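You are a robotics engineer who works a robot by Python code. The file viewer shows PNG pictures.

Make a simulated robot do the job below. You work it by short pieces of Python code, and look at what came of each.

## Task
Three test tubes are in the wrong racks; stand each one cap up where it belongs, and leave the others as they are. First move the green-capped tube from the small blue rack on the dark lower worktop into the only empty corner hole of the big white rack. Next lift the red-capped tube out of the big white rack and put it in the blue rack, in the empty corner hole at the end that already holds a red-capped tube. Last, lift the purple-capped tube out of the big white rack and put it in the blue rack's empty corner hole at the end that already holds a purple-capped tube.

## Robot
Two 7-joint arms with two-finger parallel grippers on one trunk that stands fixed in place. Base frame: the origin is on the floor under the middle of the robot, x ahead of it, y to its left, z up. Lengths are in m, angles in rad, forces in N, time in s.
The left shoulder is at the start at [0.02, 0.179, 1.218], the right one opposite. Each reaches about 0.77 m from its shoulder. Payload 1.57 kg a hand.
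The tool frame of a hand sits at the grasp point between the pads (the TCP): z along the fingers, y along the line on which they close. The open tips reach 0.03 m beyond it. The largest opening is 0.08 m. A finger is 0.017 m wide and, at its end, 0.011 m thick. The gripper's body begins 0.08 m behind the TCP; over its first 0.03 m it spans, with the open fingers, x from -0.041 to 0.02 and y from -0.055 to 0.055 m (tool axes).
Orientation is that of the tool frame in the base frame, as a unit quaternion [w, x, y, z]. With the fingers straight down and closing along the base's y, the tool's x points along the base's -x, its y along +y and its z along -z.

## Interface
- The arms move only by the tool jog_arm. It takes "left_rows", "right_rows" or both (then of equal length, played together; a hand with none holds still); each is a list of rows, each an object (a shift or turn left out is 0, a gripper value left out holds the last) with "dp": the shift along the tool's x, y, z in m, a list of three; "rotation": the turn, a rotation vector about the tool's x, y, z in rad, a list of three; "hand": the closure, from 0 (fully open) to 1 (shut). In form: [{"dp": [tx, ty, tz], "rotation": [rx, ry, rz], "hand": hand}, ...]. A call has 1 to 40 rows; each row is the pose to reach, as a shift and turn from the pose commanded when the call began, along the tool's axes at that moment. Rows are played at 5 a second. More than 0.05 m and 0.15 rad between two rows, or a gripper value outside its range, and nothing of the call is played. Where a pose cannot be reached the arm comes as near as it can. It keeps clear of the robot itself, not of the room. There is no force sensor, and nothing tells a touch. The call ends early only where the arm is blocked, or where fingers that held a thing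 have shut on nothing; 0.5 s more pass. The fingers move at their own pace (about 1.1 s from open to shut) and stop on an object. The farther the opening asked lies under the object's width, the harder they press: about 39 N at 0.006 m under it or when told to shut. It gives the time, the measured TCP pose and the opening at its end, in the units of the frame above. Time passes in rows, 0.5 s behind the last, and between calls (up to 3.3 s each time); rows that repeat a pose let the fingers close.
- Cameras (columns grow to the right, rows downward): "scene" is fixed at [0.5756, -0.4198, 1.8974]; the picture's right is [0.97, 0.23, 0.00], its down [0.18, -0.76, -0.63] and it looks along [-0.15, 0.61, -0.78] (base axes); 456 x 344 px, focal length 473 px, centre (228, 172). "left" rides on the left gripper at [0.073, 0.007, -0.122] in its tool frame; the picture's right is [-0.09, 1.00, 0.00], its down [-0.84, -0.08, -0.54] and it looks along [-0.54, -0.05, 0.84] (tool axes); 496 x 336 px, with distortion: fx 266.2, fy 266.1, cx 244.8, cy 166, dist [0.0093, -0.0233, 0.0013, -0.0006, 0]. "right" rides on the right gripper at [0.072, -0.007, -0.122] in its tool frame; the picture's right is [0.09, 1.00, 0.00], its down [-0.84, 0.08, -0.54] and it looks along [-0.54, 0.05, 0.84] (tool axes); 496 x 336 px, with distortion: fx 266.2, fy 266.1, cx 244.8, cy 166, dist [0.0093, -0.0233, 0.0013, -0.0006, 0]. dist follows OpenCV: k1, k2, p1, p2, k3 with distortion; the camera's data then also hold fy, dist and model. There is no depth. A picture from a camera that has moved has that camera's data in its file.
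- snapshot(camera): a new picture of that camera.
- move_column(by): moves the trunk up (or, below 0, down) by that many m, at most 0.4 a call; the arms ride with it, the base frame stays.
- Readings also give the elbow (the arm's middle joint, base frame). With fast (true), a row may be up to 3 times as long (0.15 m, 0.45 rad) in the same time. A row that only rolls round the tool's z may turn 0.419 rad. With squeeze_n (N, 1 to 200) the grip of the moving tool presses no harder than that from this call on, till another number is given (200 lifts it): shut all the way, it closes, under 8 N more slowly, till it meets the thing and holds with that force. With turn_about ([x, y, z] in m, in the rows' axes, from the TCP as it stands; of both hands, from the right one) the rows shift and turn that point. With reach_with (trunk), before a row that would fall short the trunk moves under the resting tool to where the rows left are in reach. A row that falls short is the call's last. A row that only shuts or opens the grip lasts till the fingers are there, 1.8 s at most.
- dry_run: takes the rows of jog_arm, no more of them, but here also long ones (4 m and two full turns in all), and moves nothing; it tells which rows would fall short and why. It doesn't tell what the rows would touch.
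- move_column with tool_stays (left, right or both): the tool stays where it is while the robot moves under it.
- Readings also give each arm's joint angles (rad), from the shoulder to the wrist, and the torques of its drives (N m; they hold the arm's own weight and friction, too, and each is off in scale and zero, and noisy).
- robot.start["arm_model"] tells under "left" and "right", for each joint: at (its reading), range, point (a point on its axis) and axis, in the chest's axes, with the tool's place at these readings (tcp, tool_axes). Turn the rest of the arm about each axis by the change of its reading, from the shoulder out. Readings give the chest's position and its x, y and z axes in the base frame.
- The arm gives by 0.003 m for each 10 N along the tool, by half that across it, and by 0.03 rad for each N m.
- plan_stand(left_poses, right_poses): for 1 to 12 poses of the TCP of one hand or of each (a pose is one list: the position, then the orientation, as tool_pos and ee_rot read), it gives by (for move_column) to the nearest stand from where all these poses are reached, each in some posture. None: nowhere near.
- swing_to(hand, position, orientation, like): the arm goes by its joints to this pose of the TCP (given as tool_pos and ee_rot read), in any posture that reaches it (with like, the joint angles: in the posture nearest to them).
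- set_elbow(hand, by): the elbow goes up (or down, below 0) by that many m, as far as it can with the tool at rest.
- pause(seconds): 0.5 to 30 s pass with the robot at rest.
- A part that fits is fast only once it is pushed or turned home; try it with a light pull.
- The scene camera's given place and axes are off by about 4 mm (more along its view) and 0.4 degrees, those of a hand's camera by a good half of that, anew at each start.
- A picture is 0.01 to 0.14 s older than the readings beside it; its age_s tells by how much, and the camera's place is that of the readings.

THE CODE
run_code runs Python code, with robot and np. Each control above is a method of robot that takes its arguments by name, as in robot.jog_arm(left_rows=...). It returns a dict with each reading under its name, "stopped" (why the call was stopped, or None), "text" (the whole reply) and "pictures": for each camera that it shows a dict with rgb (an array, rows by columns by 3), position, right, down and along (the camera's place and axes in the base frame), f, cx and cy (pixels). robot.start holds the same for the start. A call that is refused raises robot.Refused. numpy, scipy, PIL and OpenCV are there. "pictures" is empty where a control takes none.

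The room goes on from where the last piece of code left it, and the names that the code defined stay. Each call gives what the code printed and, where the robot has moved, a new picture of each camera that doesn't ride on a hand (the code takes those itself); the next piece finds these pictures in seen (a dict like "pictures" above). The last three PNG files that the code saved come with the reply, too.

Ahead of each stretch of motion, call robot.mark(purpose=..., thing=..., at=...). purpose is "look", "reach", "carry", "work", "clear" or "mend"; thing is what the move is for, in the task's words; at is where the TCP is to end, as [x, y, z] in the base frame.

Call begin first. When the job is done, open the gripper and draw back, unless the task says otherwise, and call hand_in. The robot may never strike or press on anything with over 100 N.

Request:
begin()

```text
The code runs in /workdir/runs/start0.
time: 0.0
left_tool_pos: [0.3485, 0.4366, 1.2121]
left_ee_rot: [0.0, 0.0, 1.0, 0.0]
left_gripper_width: 0.0801
left_joint angles: [-0.257, 2.098, 0.398, 1.407, 2.063, -1.74, 0.052]
left_joint torques: [6.01, 8.0, 4.92, -2.38, -0.01, 0.03, 0.01]
left_elbow: [0.0841, 0.423, 1.363]
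right_tool_pos: [0.3981, 0.0503, 1.1559]
right_ee_rot: [0.0, 0.0, 1.0, 0.0]
right_gripper_width: 0.0801
right_joint angles: [1.703, 0.106, -1.227, 1.389, -1.499, 1.944, -1.82]
right_joint torques: [9.12, -0.08, 7.03, -0.6, -0.04, -0.22, 0.01]
right_elbow: [0.3077, -0.1837, 1.2665]
trunk travel left (down, up): [-0.272, 0.298]
chest position: [0.0001, -0.0011, 1.2187]
chest axes: [[1.0, 0.0, 0.0], [0.0, 1.0, 0.0], [0.0, 0.0, 1.0]]
at 0 s; pictures: scene
```

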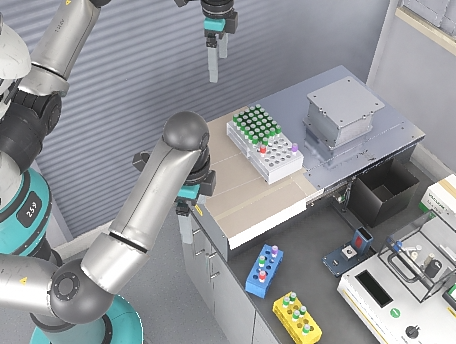

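```python
from PIL import Image
import cv2, json
print(robot.start.keys())
print({k:v for k,v in robot.start.items() if k not in('pictures','text')})
p=robot.start['pictures']['scene']
print({k:v for k,v in p.items() if k!='rgb'})
def up(rgb,name,s=3,box=None):
    im=Image.fromarray(rgb)
    if box: im=im.crop(box)
    im=im.resize((int(im.width*s),int(im.height*s)),Image.BICUBIC); im.save(name)
up(p['rgb'],'s.png',3)
for c in('left','right'):
    r=robot.snapshot(camera=c); q=r['pictures'][c]
    print({k:v for k,v in q.items() if k!='rgb'})
    up(q['rgb'],c+'.png',2.5)
    globals()['p0_'+c]=q
```

```text
dict_keys(['stopped', 'text', 'time', 'left_tool_pos', 'left_ee_rot', 'left_gripper_width', 'left_joint angles', 'left_joint torques', 'left_elbow', 'right_tool_pos', 'right_ee_rot', 'right_gripper_width', 'right_joint angles', 'right_joint torques', 'right_elbow', 'trunk travel left (down, up)', 'chest position', 'chest axes', 'pictures', 'arm_model'])
{'stopped': None, 'time': 0.0, 'left_tool_pos': [0.3485, 0.4366, 1.2121], 'left_ee_rot': [0.0, 0.0, 1.0, 0.0], 'left_gripper_width': 0.0801, 'left_joint angles': [-0.257, 2.098, 0.398, 1.407, 2.063, -1.74, 0.052], 'left_joint torques': [6.01, 8.0, 4.92, -2.38, -0.01, 0.03, 0.01], 'left_elbow': [0.0841, 0.423, 1.363], 'right_tool_pos': [0.3981, 0.0503, 1.1559], 'right_ee_rot': [0.0, 0.0, 1.0, 0.0], 'right_gripper_width': 0.0801, 'right_joint angles': [1.703, 0.106, -1.227, 1.389, -1.499, 1.944, -1.82], 'right_joint torques': [9.12, -0.08, 7.03, -0.6, -0.04, -0.22, 0.01], 'right_elbow': [0.3077, -0.1837, 1.2665], 'trunk travel left (down, up)': [-0.272, 0.298], 'chest position': [0.0001, -0.0011, 1.2187], 'chest axes': [[1.0, 0.0, 0.0], [0.0, 1.0, 0.0], [0.0, 0.0, 1.0]], 'arm_model': {'left': {'at': [-0.25587, 2.09823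, 0.39828, 1.40639, 2.06246, -1.74079, 0.05219], 'range': [[-1.15192, 2.96706], [-0.40143, 2.56563], [-2.56563, 2.56563], [0.03491, 2.51327], [-2.86234, 2.86234], [-2.00713, 2.00713], [-3.00197, 3.00197]], 'point': [[0.02, 0.1132, 0.0], [0.02, 0.1792, 0.0], [0.0311, 0.2547, 0.0425], [0.0847, 0.4253, 0.1444], [0.1684, 0.446, 0.1721], [0.3483, 0.4366, 0.203], [0.3484, 0.4366, 0.148]], 'axis': [[0.0, -1.0, 0.0], [0.9674, 0.0, -0.2532], [-0.1274, -0.8641, -0.4869], [0.1736, 0.4639, -0.8687], [-0.9842, 0.0511, -0.1693], [-0.0519, -0.9987, -0.0001], [-0.0002, -0.0001, 1.0]], 'slides': [False, False, False, False, False, False, False], 'tcp': [0.3484, 0.4366, -0.007], 'tool_axes': [[-1.0, -0.0003, -0.0002], [-0.0003, 1.0, 0.0001], [0.0002, 0.0001, -1.0]]}, 'right': {'at': [1.70379, 0.10612, -1.22679, 1.38998, -1.49854, 1.94499, -1.8209], 'range': [[-1.15192, 2.96706], [-0.40143, 2.56563], [-2.56563, 2.56563], [0.03491, 2.51327], [-2.86234, 2.86234], [-2.00713, 2.00713], [-3.00197, 3.00197]], 'point': [[0.02, -0.1132, 0.0], [0.02, -0.1792, 0.0], [0.1061, -0.1885, 0.0115], [0.3085, -0.1836, 0.0482], [0.3555, -0.1137, 0.0816], [0.3976, 0.0511, 0.1484], [0.3976, 0.0511, 0.0934]], 'axis': [[0.0, -1.0, 0.0], [0.1326, 0.0, -0.9912], [0.9856, -0.1059, 0.1319], [-0.1603, -0.3354, 0.9284], [0.2304, 0.9018, 0.3655], [-0.9689, 0.2475, 0.0], [0.0, 0.0001, -1.0]], 'slides': [False, False, False, False, False, False, False], 'tcp': [0.3976, 0.0512, -0.0616], 'tool_axes': [[-1.0, 0.0, 0.0], [0.0, 1.0, 0.0001], [0.0, 0.0001, -1.0]]}}}
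{'position': array([ 0.5756, -0.4198,  1.8974]), 'right': array([0.9722, 0.2342, 0.    ]), 'down': array([ 0.1819, -0.7551, -0.6299]), 'along': array([-0.1475,  0.6124, -0.7767]), 'f': 472.6, 'cx': 228.0, 'cy': 172.0, 'age_s': 0.046}
{'position': array([0.276 , 0.4432, 1.3337]), 'right': array([0.0906, 0.9959, 0.0012]), 'down': array([ 0.8373, -0.0768,  0.5412]), 'along': array([ 0.5392, -0.0481, -0.8409]), 'f': 266.2, 'cx': 244.8, 'cy': 166.0, 'fy': 266.1, 'dist': array([ 0.0093, -0.0233,  0.0013, -0.0006,  0.    ]), 'model': 'radial', 'age_s': 0.026}
{'position': array([0.3262, 0.0449, 1.2785]), 'right': array([-9.150e-02,  9.959e-01,  8.000e-04]), 'down': array([0.8377, 0.0765, 0.5407]), 'along': array([ 0.5384,  0.0501, -0.8412]), 'f': 266.2, 'cx': 244.8, 'cy': 166.0, 'fy': 266.1, 'dist': array([ 0.0093, -0.0233,  0.0013, -0.0006,  0.    ]), 'model': 'radial', 'age_s': 0.05}
at 0 s; pictures: s.png, left.png, right.png
```

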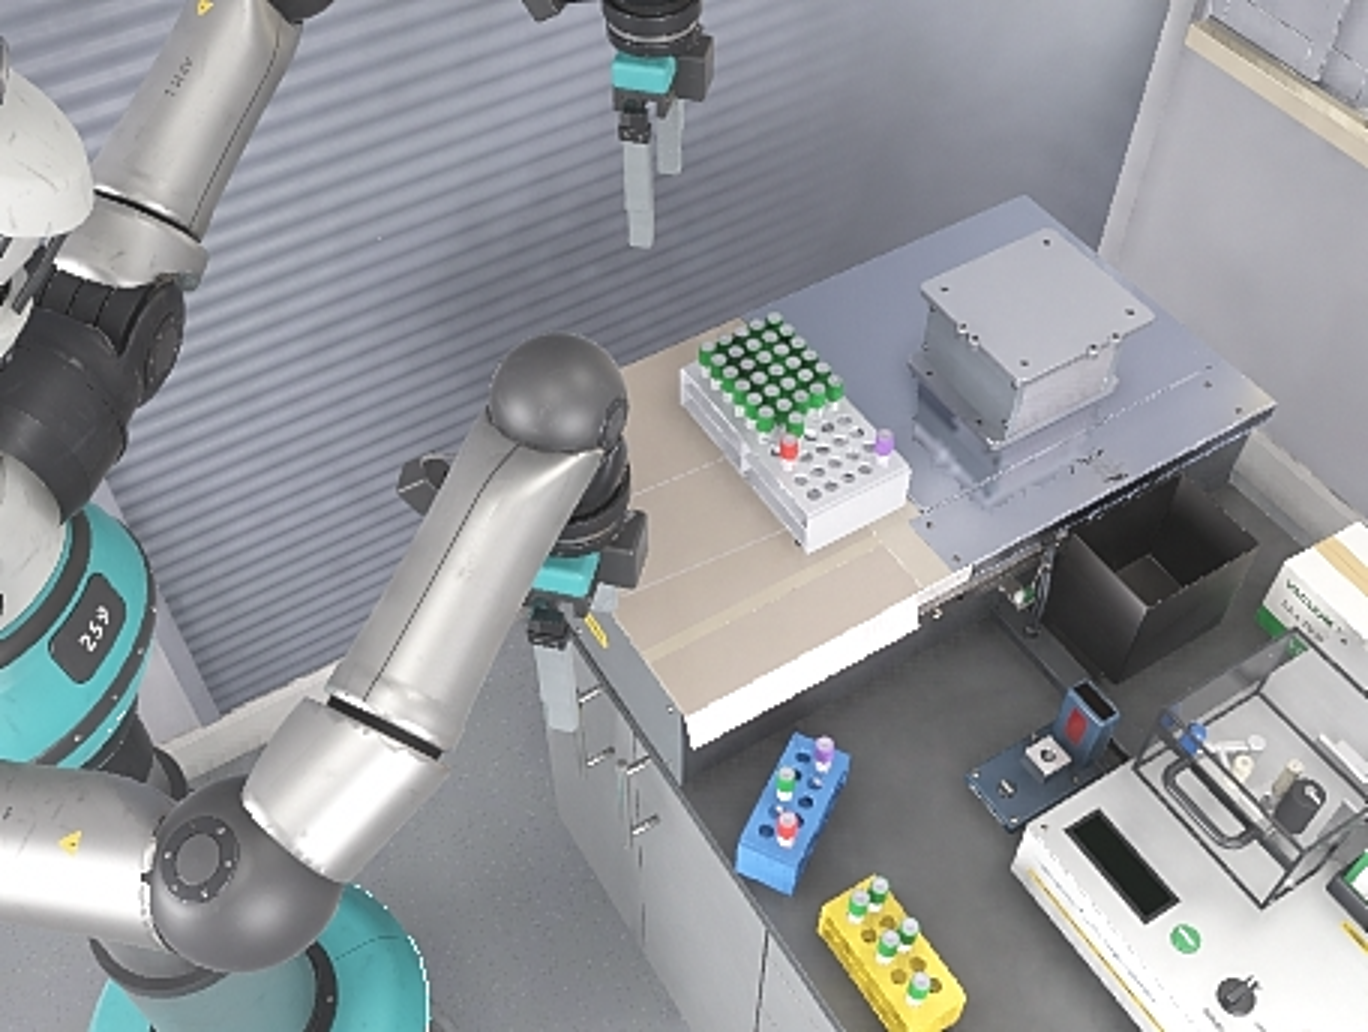

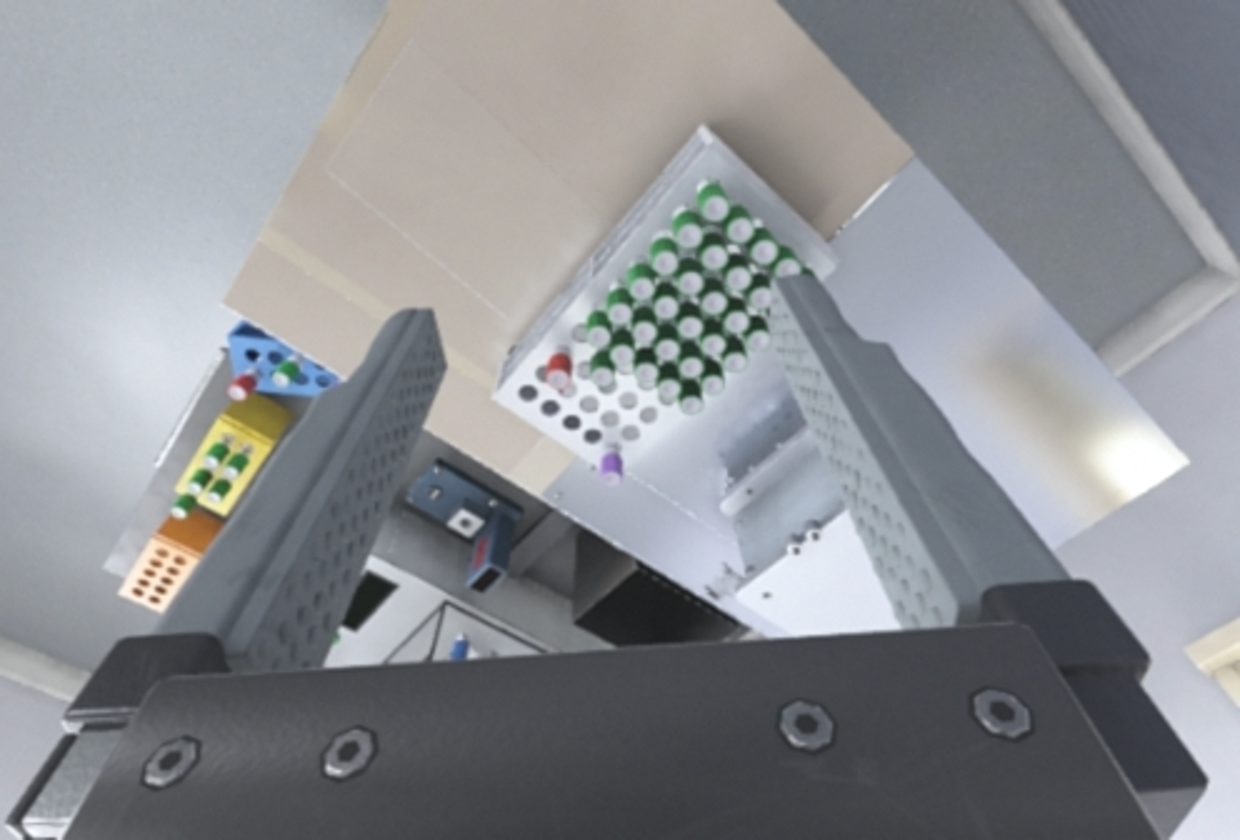

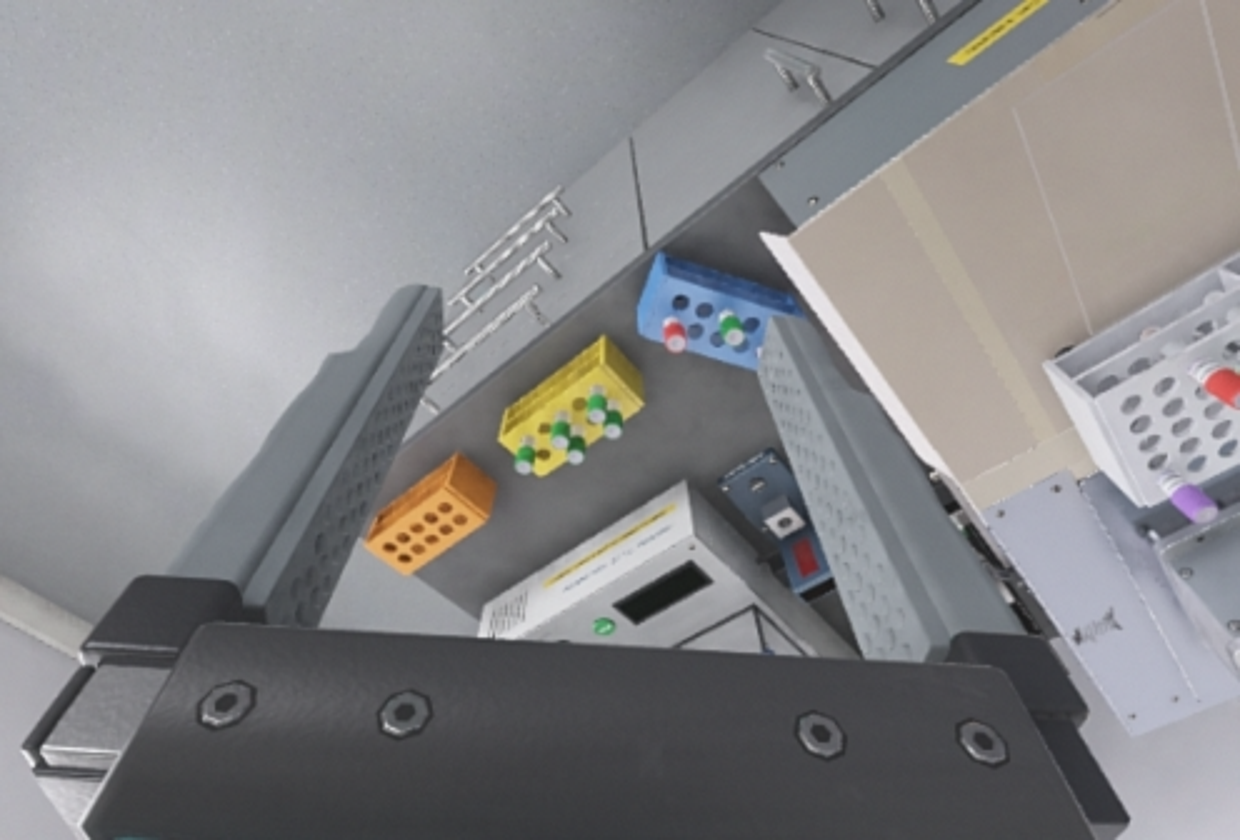

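```python
from PIL import ImageDraw
def zoom(p,box,name,s=8,pts=None,grid=10):
    rgb=p['rgb'] if isinstance(p,dict) else p
    im=Image.fromarray(rgb).crop(box); im=im.resize((int(im.width*s),int(im.height*s)),Image.BICUBIC)
    d=ImageDraw.Draw(im)
    x0,y0,x1,y1=box
    for x in range((x0//grid+1)*grid,x1,grid):
        X=(x-x0+.5)*s; d.line([(X,0),(X,8)],fill=(255,0,0)); d.text((X+2,8),str(x),fill=(255,0,0))
    for y in range((y0//grid+1)*grid,y1,grid):
        Y=(y-y0+.5)*s; d.line([(0,Y),(8,Y)],fill=(255,0,0)); d.text((10,Y-4),str(y),fill=(255,0,0))
    if pts is not None:
        for u,v in pts:
            X=(u-x0+.5)*s;Y=(v-y0+.5)*s
            d.line([(X-4,Y),(X+4,Y)],fill=(255,0,255));d.line([(X,Y-4),(X,Y+4)],fill=(255,0,255))
    im.save(name)
def avg(cam,n=6):
    qs=[robot.snapshot(camera=cam)['pictures'][cam] for i in range(n)]
    q=dict(qs[-1]); q['rgb']=np.mean([a['rgb'].astype(float) for a in qs],0).round().astype(np.uint8); return q
S0=avg('scene');L0=avg('left');R0=avg('right')
zoom(S0,(215,95,315,195),'a.png',10)
zoom(S0,(230,230,310,310),'b.png',12)
zoom(L0,(185,40,345,200),'c.png',7)
```

```text
at 0 s; pictures: a.png, b.png, c.png
```

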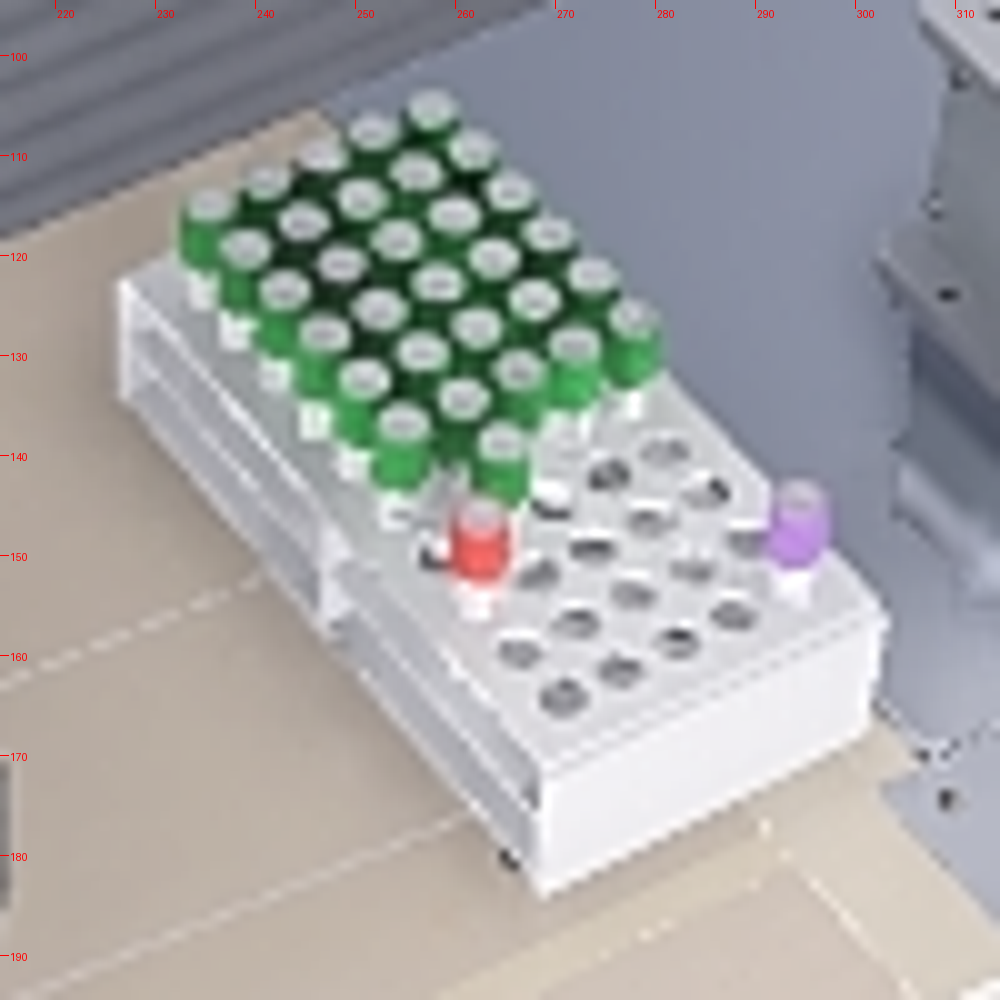

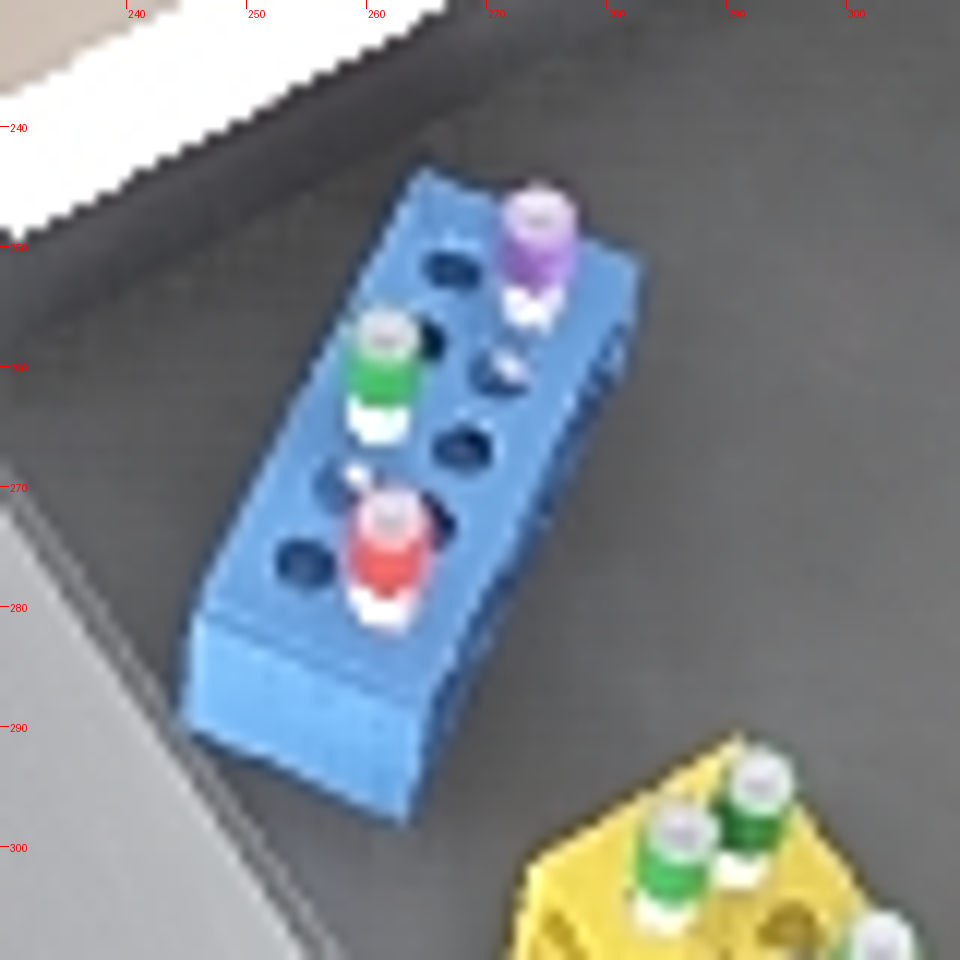

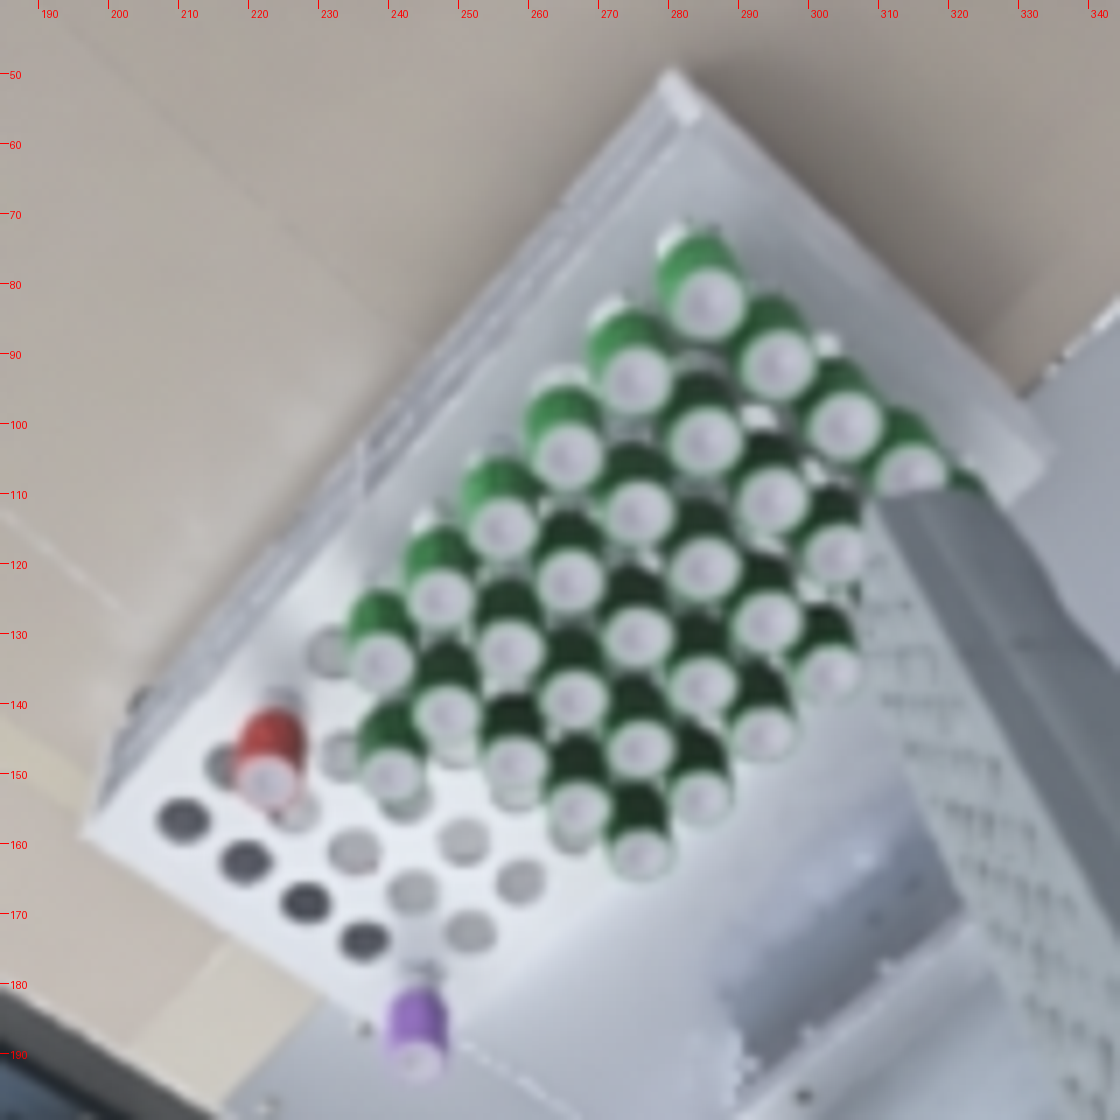

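```python
zoom(R0,(245,90,335,160),'a.png',12)
zoom(R0,(406,110,496,220),'b.png',10)
zoom(L0,(80,118,150,178),'c.png',14)
```

```text
at 0 s; pictures: a.png, b.png, c.png
```

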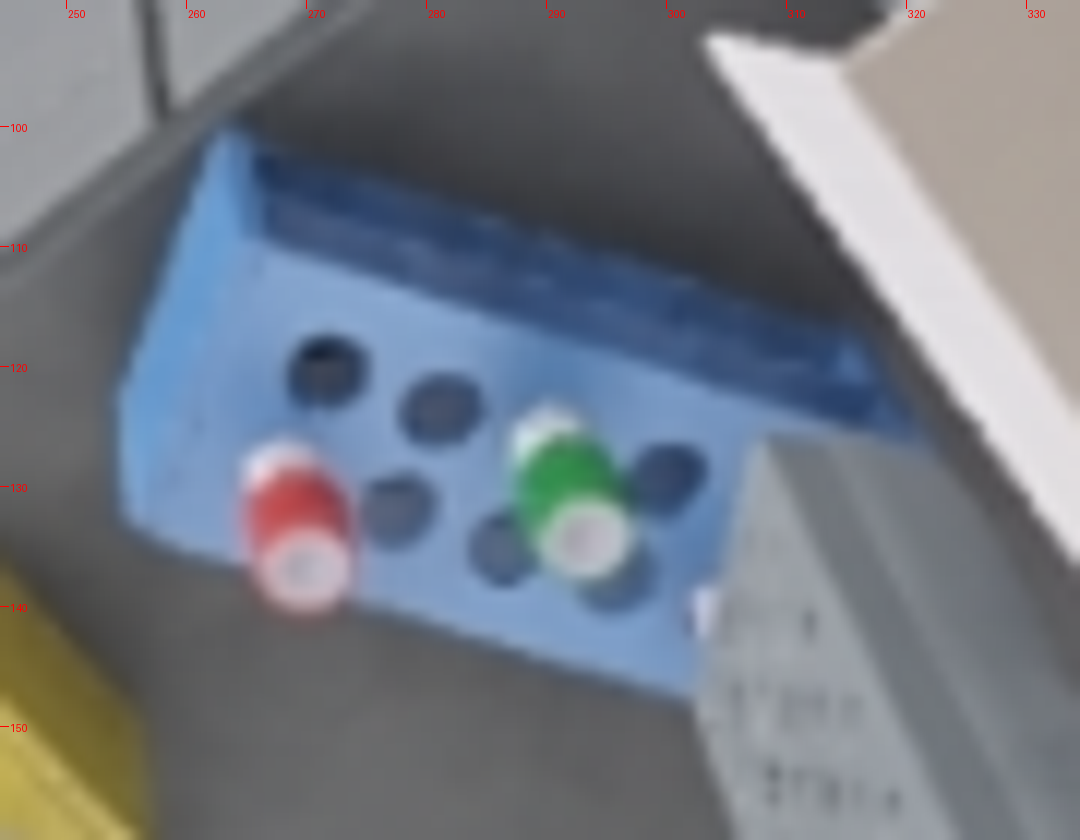

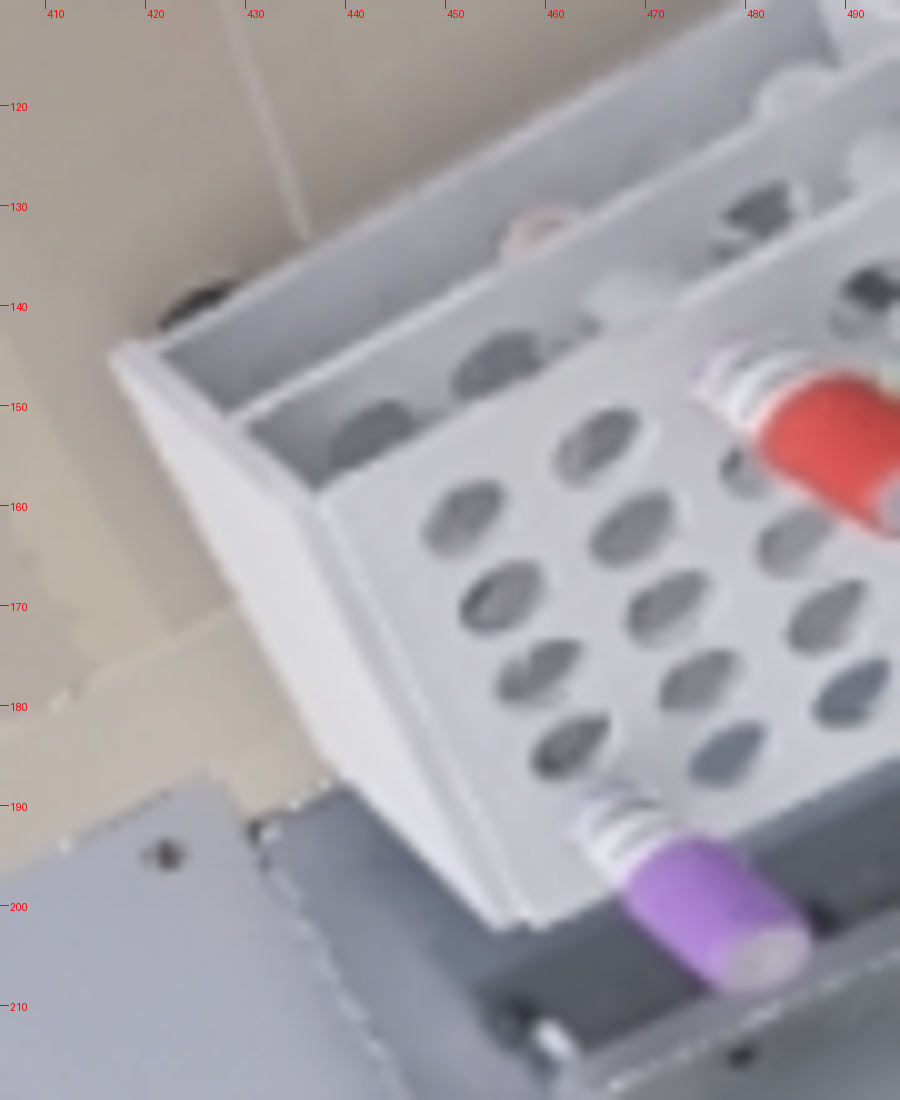

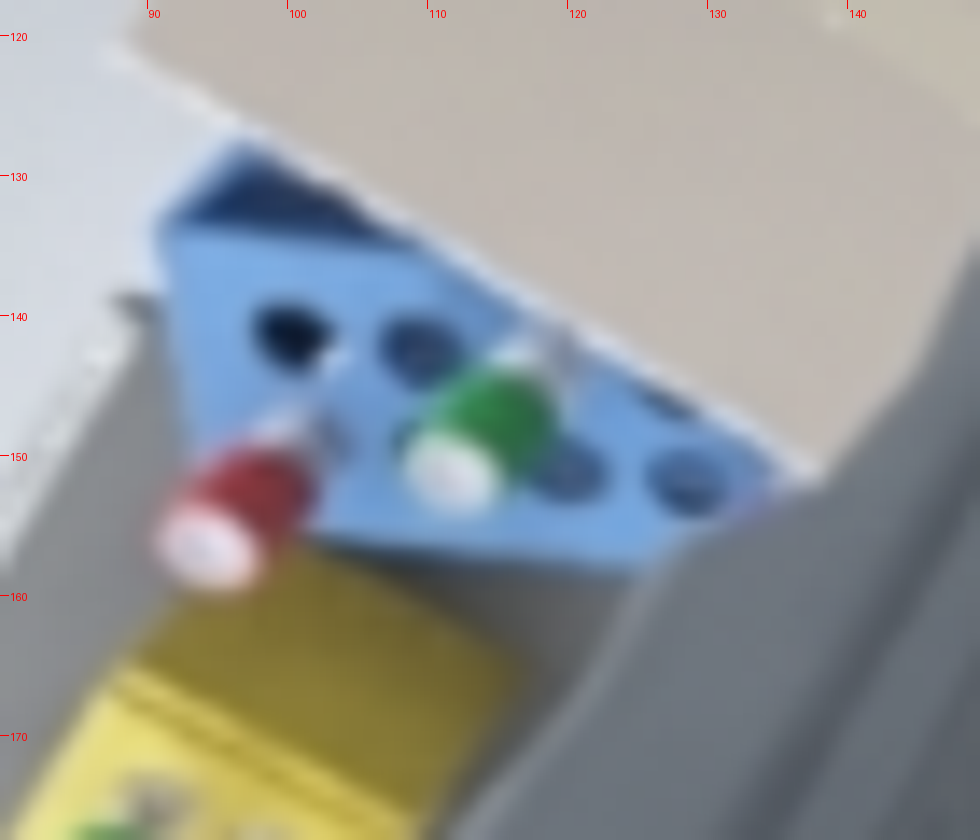

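```python
from scipy.spatial.transform import Rotation as Rot
from scipy.optimize import least_squares
np.set_printoptions(precision=4,suppress=True,linewidth=150)
def camR(p): 
    M=np.array([p['right'],p['down'],p['along']]).T
    u,s,vt=np.linalg.svd(M); return u@vt
def Kof(p): return np.array([[p['f'],0,p['cx']],[0,p.get('fy',p['f']),p['cy']],[0,0,1.]])
def ray(p,uv):
    n=cv2.undistortPoints(np.array([[uv]],float),Kof(p),np.array(p.get('dist',np.zeros(5)),float))[0,0]
    d=camR(p)@np.array([n[0],n[1],1]); return np.array(p['position']),d/np.linalg.norm(d)
def proj(p,X):
    X=np.atleast_2d(np.array(X,float)); c=(X-p['position'])@camR(p)
    uv,_=cv2.projectPoints(c,np.zeros(3),np.zeros(3),Kof(p),np.array(p.get('dist',np.zeros(5)),float)); return uv[:,0]
def tri(obs):
    A=np.zeros((3,3));b=np.zeros(3)
    for p,uv in obs:
        o,d=ray(p,uv);M=np.eye(3)-np.outer(d,d);A+=M;b+=M@o
    X=np.linalg.solve(A,b); return X,[ (proj(p,X)[0]-uv).round(1) for p,uv in obs]
def onz(p,uv,z):
    o,d=ray(p,uv); return o+d*(z-o[2])/d[2]
def Z(x0,y0,s): return lambda X,Y:(X/s+x0-.5,Y/s+y0-.5)
sa=Z(215,95,10);sb=Z(230,230,12);lc=Z(185,40,7);ra=Z(245,90,12);rb=Z(406,110,10);lb=Z(80,118,14)
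P={
'W00':[(S0,sa(563,697)),(L0,lc(184,820)),(R0,rb(463,519))],
'W01':[(S0,sa(621,670)),(L0,lc(246,862)),(R0,rb(501,598))],
'W02':[(S0,sa(678,642)),(L0,lc(306,903)),(R0,rb(538,674))],
'W03':[(S0,sa(735,615)),(L0,lc(364,941)),(R0,rb(571,747))],
'Wpurple':[(S0,sa(801,496)),(L0,lc(418,1060)),(R0,rb(762,957))],
'Wred':[(S0,sa(481,514)),(L0,lc(267,782))],
'Wg50':[(S0,sa(403,423)),(L0,lc(381,664))],
'Wg90':[(S0,sa(209,205)),(L0,lc(707,303))],
'Wg54':[(S0,sa(634,316)),(L0,lc(640,857))],
'B00':[(S0,sb(305,563)),(R0,ra(327,371)),(L0,lb(293,336))],
'Bred':[(S0,sb(391,518)),(R0,ra(304,568)),(L0,lb(208,548))],
'Bgreen':[(S0,sb(386,336)),(R0,ra(587,537)),(L0,lb(453,475))],
'B21':[(S0,sb(462,448)),(R0,ra(507,548)),(L0,lb(566,472))],
'B31':[(S0,sb(499,372)),(R0,ra(615,577)),(L0,lb(686,483))],
'Bbottomcorner':[(S0,sb(180,725)),(R0,ra(226,124))],
'Wbottomcorner':[(S0,sa(540,897)),(R0,rb(110,355))],
'Wtopcorner':[(S0,sa(542,778)),(L0,lc(82,832))],
'lipcorner':[(S0,(690/3,748/3)),(R0,ra(704,36))],
'topcorner':[(S0,(686/3,716/3)),(R0,ra(842,66))],
}
for k,v in P.items(): print(k,*tri(v))
```

```text
W00 [0.4987 0.3675 0.9537] [array([-0.6,  2.4]), array([0.6, 1.3]), array([4.5, 0.4])]
W01 [0.5117 0.3806 0.9534] [array([-0.6,  2.3]), array([0.6, 1.2]), array([4.3, 0.5])]
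W02 [0.5246 0.3936 0.9533] [array([-0.5,  2.3]), array([0.6, 1. ]), array([4.2, 0.7])]
W03 [0.5376 0.4066 0.9528] [array([-0.6,  2.4]), array([0.7, 1.1]), array([4.1, 0.7])]
Wpurple [0.5494 0.4194 0.9873] [array([-0.6,  2.8]), array([1. , 1.3]), array([4.8, 1. ])]
Wred [0.4682 0.3951 0.9939] [array([-1. ,  0.5]), array([1.2, 1.7])]
Wg50 [0.4425 0.4217 0.9945] [array([-0.9,  0.5]), array([1.1, 1.6])]
Wg90 [0.3754 0.4873 0.9965] [array([-0.8,  0.4]), array([1. , 1.7])]
Wg54 [0.4943 0.4732 0.9943] [array([-1.1,  0.8]), array([1.5, 1.9])]
B00 [0.5128 0.1135 0.8273] [array([-1.1,  0.8]), array([1.1, 0.2]), array([0.4, 1. ])]
Bred [0.5296 0.1098 0.8615] [array([-1.1,  1. ]), array([1.2, 0.4]), array([0.3, 0.9])]
Bgreen [0.521  0.15   0.8611] [array([-1.,  1.]), array([1.3, 0.4]), array([0.3, 0.9])]
B21 [0.5397 0.1465 0.8271] [array([-1.,  1.]), array([1.3, 0.3]), array([0.2, 0.9])]
B31 [0.5435 0.1647 0.8274] [array([-1.2,  1.3]), array([1.5, 0.5]), array([0.4, 1. ])]
Bbottomcorner [0.4931 0.0973 0.7778] [array([-0.4,  0.3]), array([0.4, 0.5])]
Wbottomcorner [0.5015 0.3406 0.906 ] [array([-0.3,  1.8]), array([3.2, 1. ])]
Wtopcorner [0.4971 0.3438 0.9568] [array([-0.6,  0.3]), array([0.6, 0.9])]
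lipcorner [0.4432 0.1462 0.8781] [array([-0.5,  0.5]), array([0.7, 0.7])]
topcorner [0.4369 0.1563 0.9083] [array([-0.7,  0.7]), array([1.2, 1.1])]
at 0 s; pictures: none, as the robot has not moved
```

```python
zoom(S0,(215,175,345,275),'a.png',9)
zoom(R0,(280,50,420,220),'b.png',6)
zoom(S0,(185,0,255,95),'c.png',10)
for uv,z in [((230,249),.878),((306,208),.878),((228.5,238.5),.908),((305.5,199),.908)]: print(onz(S0,uv,z))
for uv,z in [(ra(704,36),.878),((935/2.5,470/2.5),.878),(ra(842,66),.908),((958/2.5,483/2.5),.908)]: print(onz(R0,uv,z))
AM=robot.start['arm_model']
def fk(q,side='left',chest=(0.0001,-0.0011,1.2187)):
    m=AM[side];R=np.eye(3);t=np.zeros(3);pts=[]
    for i in range(7):
        a=np.array(m['axis'][i]);a=a/np.linalg.norm(a);p=np.array(m['point'][i])
        pts.append(R@p+t+chest)
        Ri=Rot.from_rotvec(a*(q[i]-m['at'][i])).as_matrix()
        t=t+R@(p-Ri@p);R=R@Ri
    return R@np.array(m['tcp'])+t+chest,R@np.array(m['tool_axes']).T,np.array(pts)
q=np.array(AM['left']['at'])
for e in [.035,.1,.2,.3,.4,.5,.6,.8]:
    q[3]=e;_,_,pts=fk(q);print(e,np.linalg.norm(pts[5]-pts[1]))
```

```text
[0.4437 0.1487 0.878 ]
[0.6087 0.3139 0.878 ]
[0.4374 0.1592 0.908 ]
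[0.6028 0.32   0.908 ]
[0.4421 0.1449 0.878 ]
[0.6093 0.3163 0.878 ]
[0.4355 0.1544 0.908 ]
[0.5979 0.3163 0.908 ]
0.035 0.5609029369285364
0.1 0.5621262258532
0.2 0.5628504965168281
0.3 0.5621701453819165
0.4 0.5600868810236853
0.5 0.5566059354172685
0.6 0.5517360515562119
0.8 0.5378818641211912
at 0 s; pictures: a.png, b.png, c.png
```

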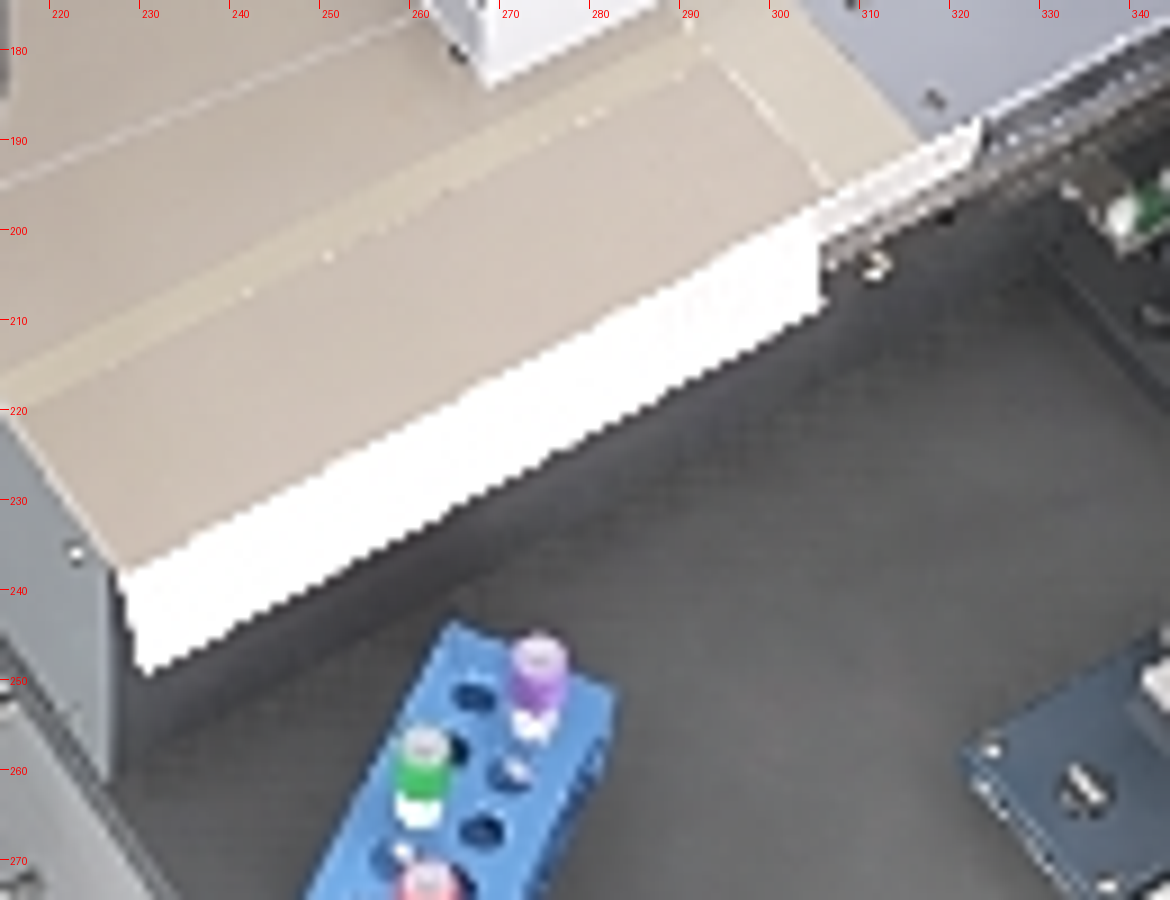

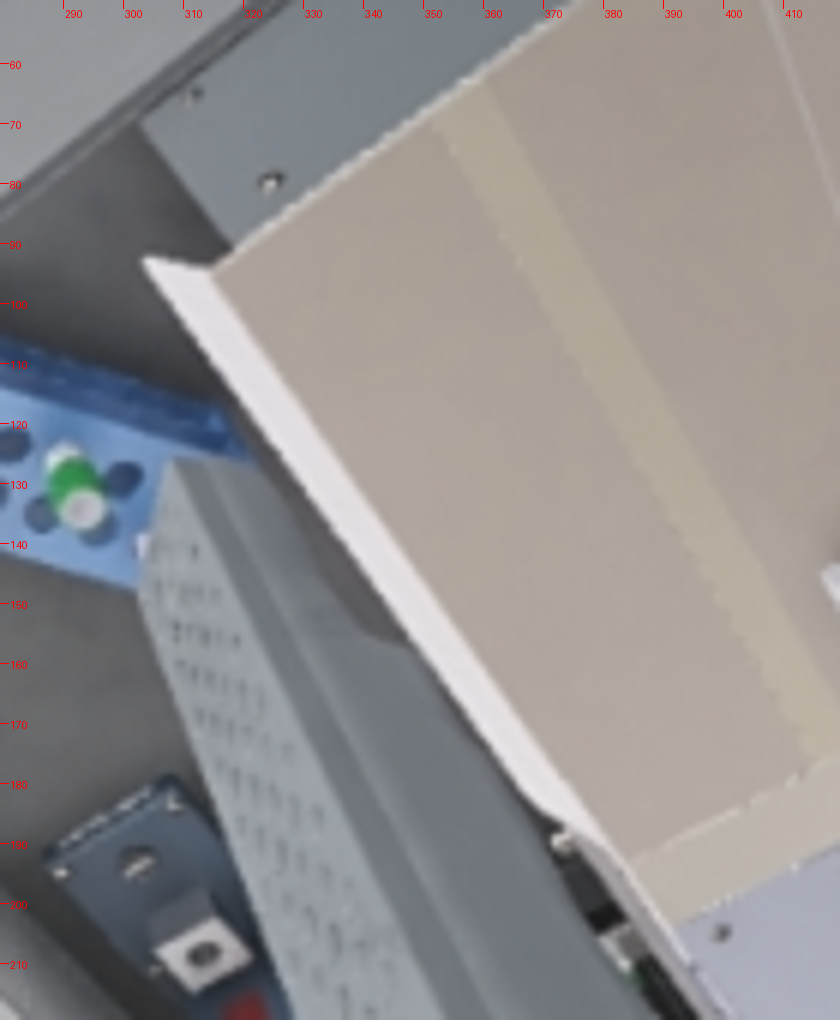

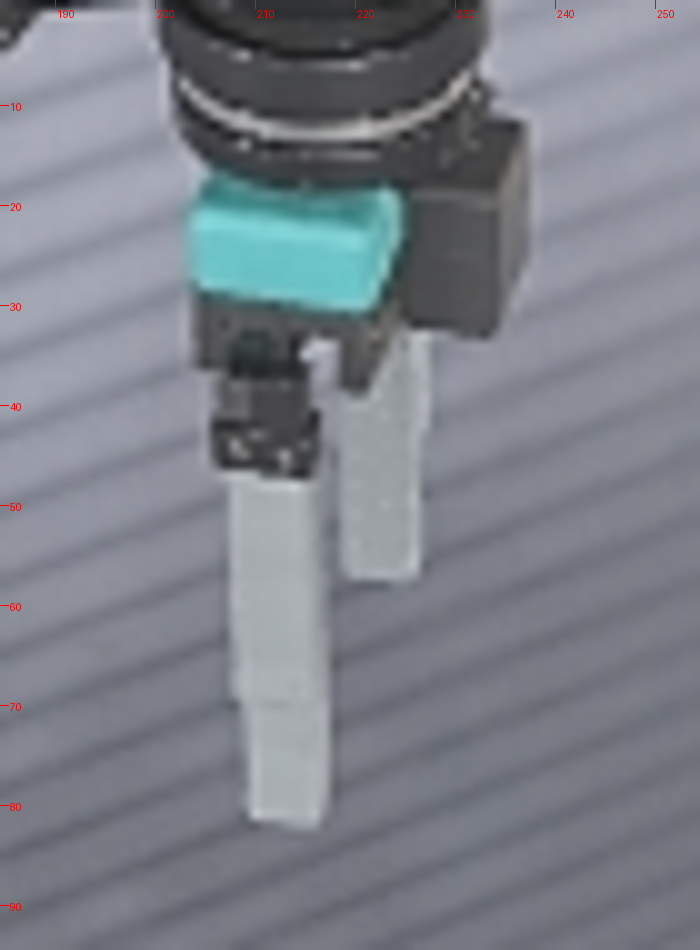

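```python
def Rq(q): return Rot.from_quat([q[1],q[2],q[3],q[0]]).as_matrix()
def qR(R): 
    x,y,z,w=Rot.from_matrix(R).as_quat(); return [w,x,y,z]
st=robot.start
pL=np.array(st['left_tool_pos']);RL=Rq(st['left_ee_rot'])
pts=[[x,y,z] for x in(-.0085,.0085) for y in(-.051,-.04,.04,.051) for z in (.03,0,-.03)]
uv=proj(L0,pL+np.array(pts)@RL.T)
zoom(L0,(80,110,200,270),'a.png',7,uv)
zoom(L0,(300,100,430,260),'b.png',7,uv)
zoom(S0,(185,0,255,95),'c.png',10,proj(S0,pL+np.array(pts)@RL.T))
r=robot.snapshot(camera='left');print(r['text'],r.keys())
```

```text
taken dict_keys(['stopped', 'text', 'taken', 'pictures'])
at 0 s; pictures: a.png, b.png, c.png
```

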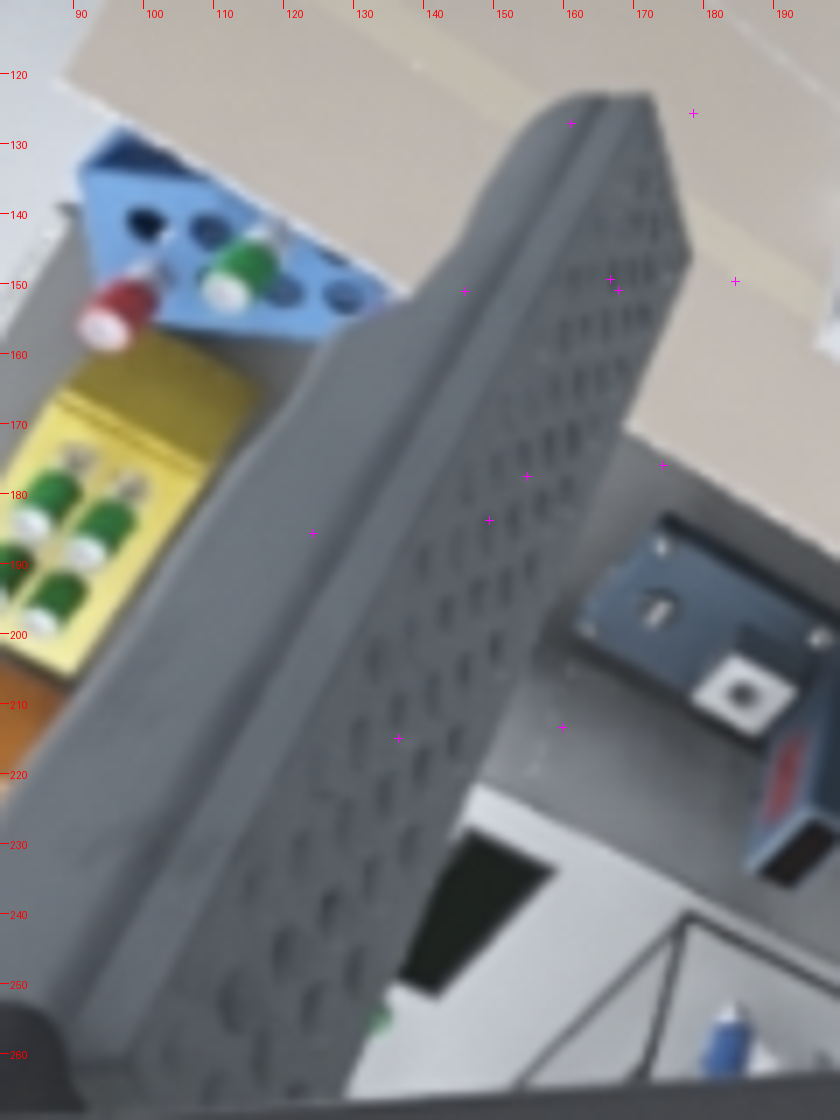

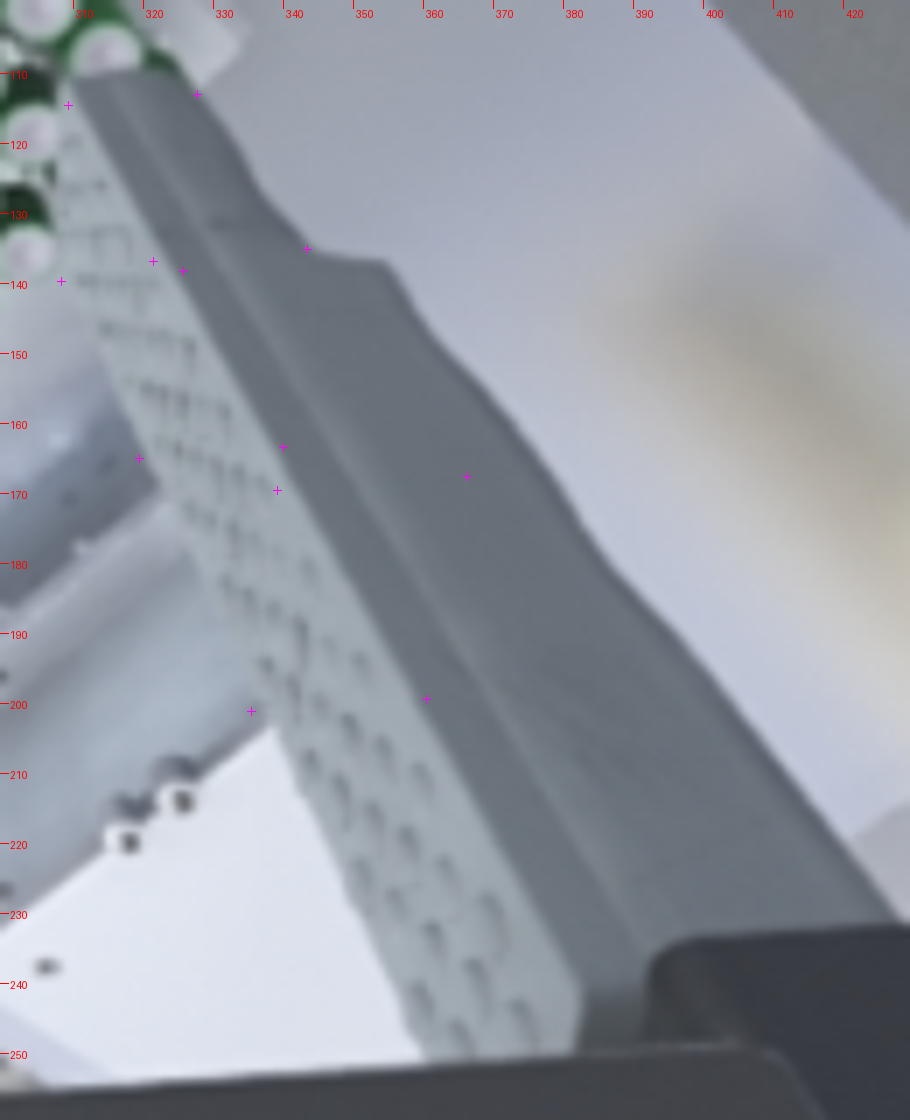

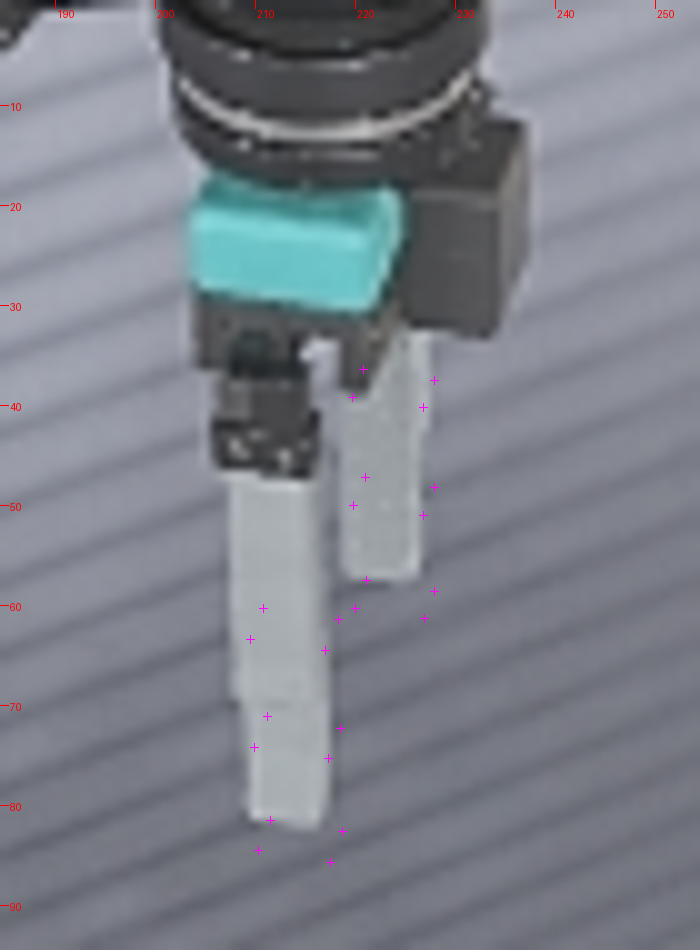

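```python
zoom(R0,(145,100,205,160),'a.png',14)
zoom(R0,(285,110,345,170),'b.png',14)
zoom(L0,(290,95,350,155),'c.png',14)
```

```text
at 0 s; pictures: a.png, b.png, c.png
```

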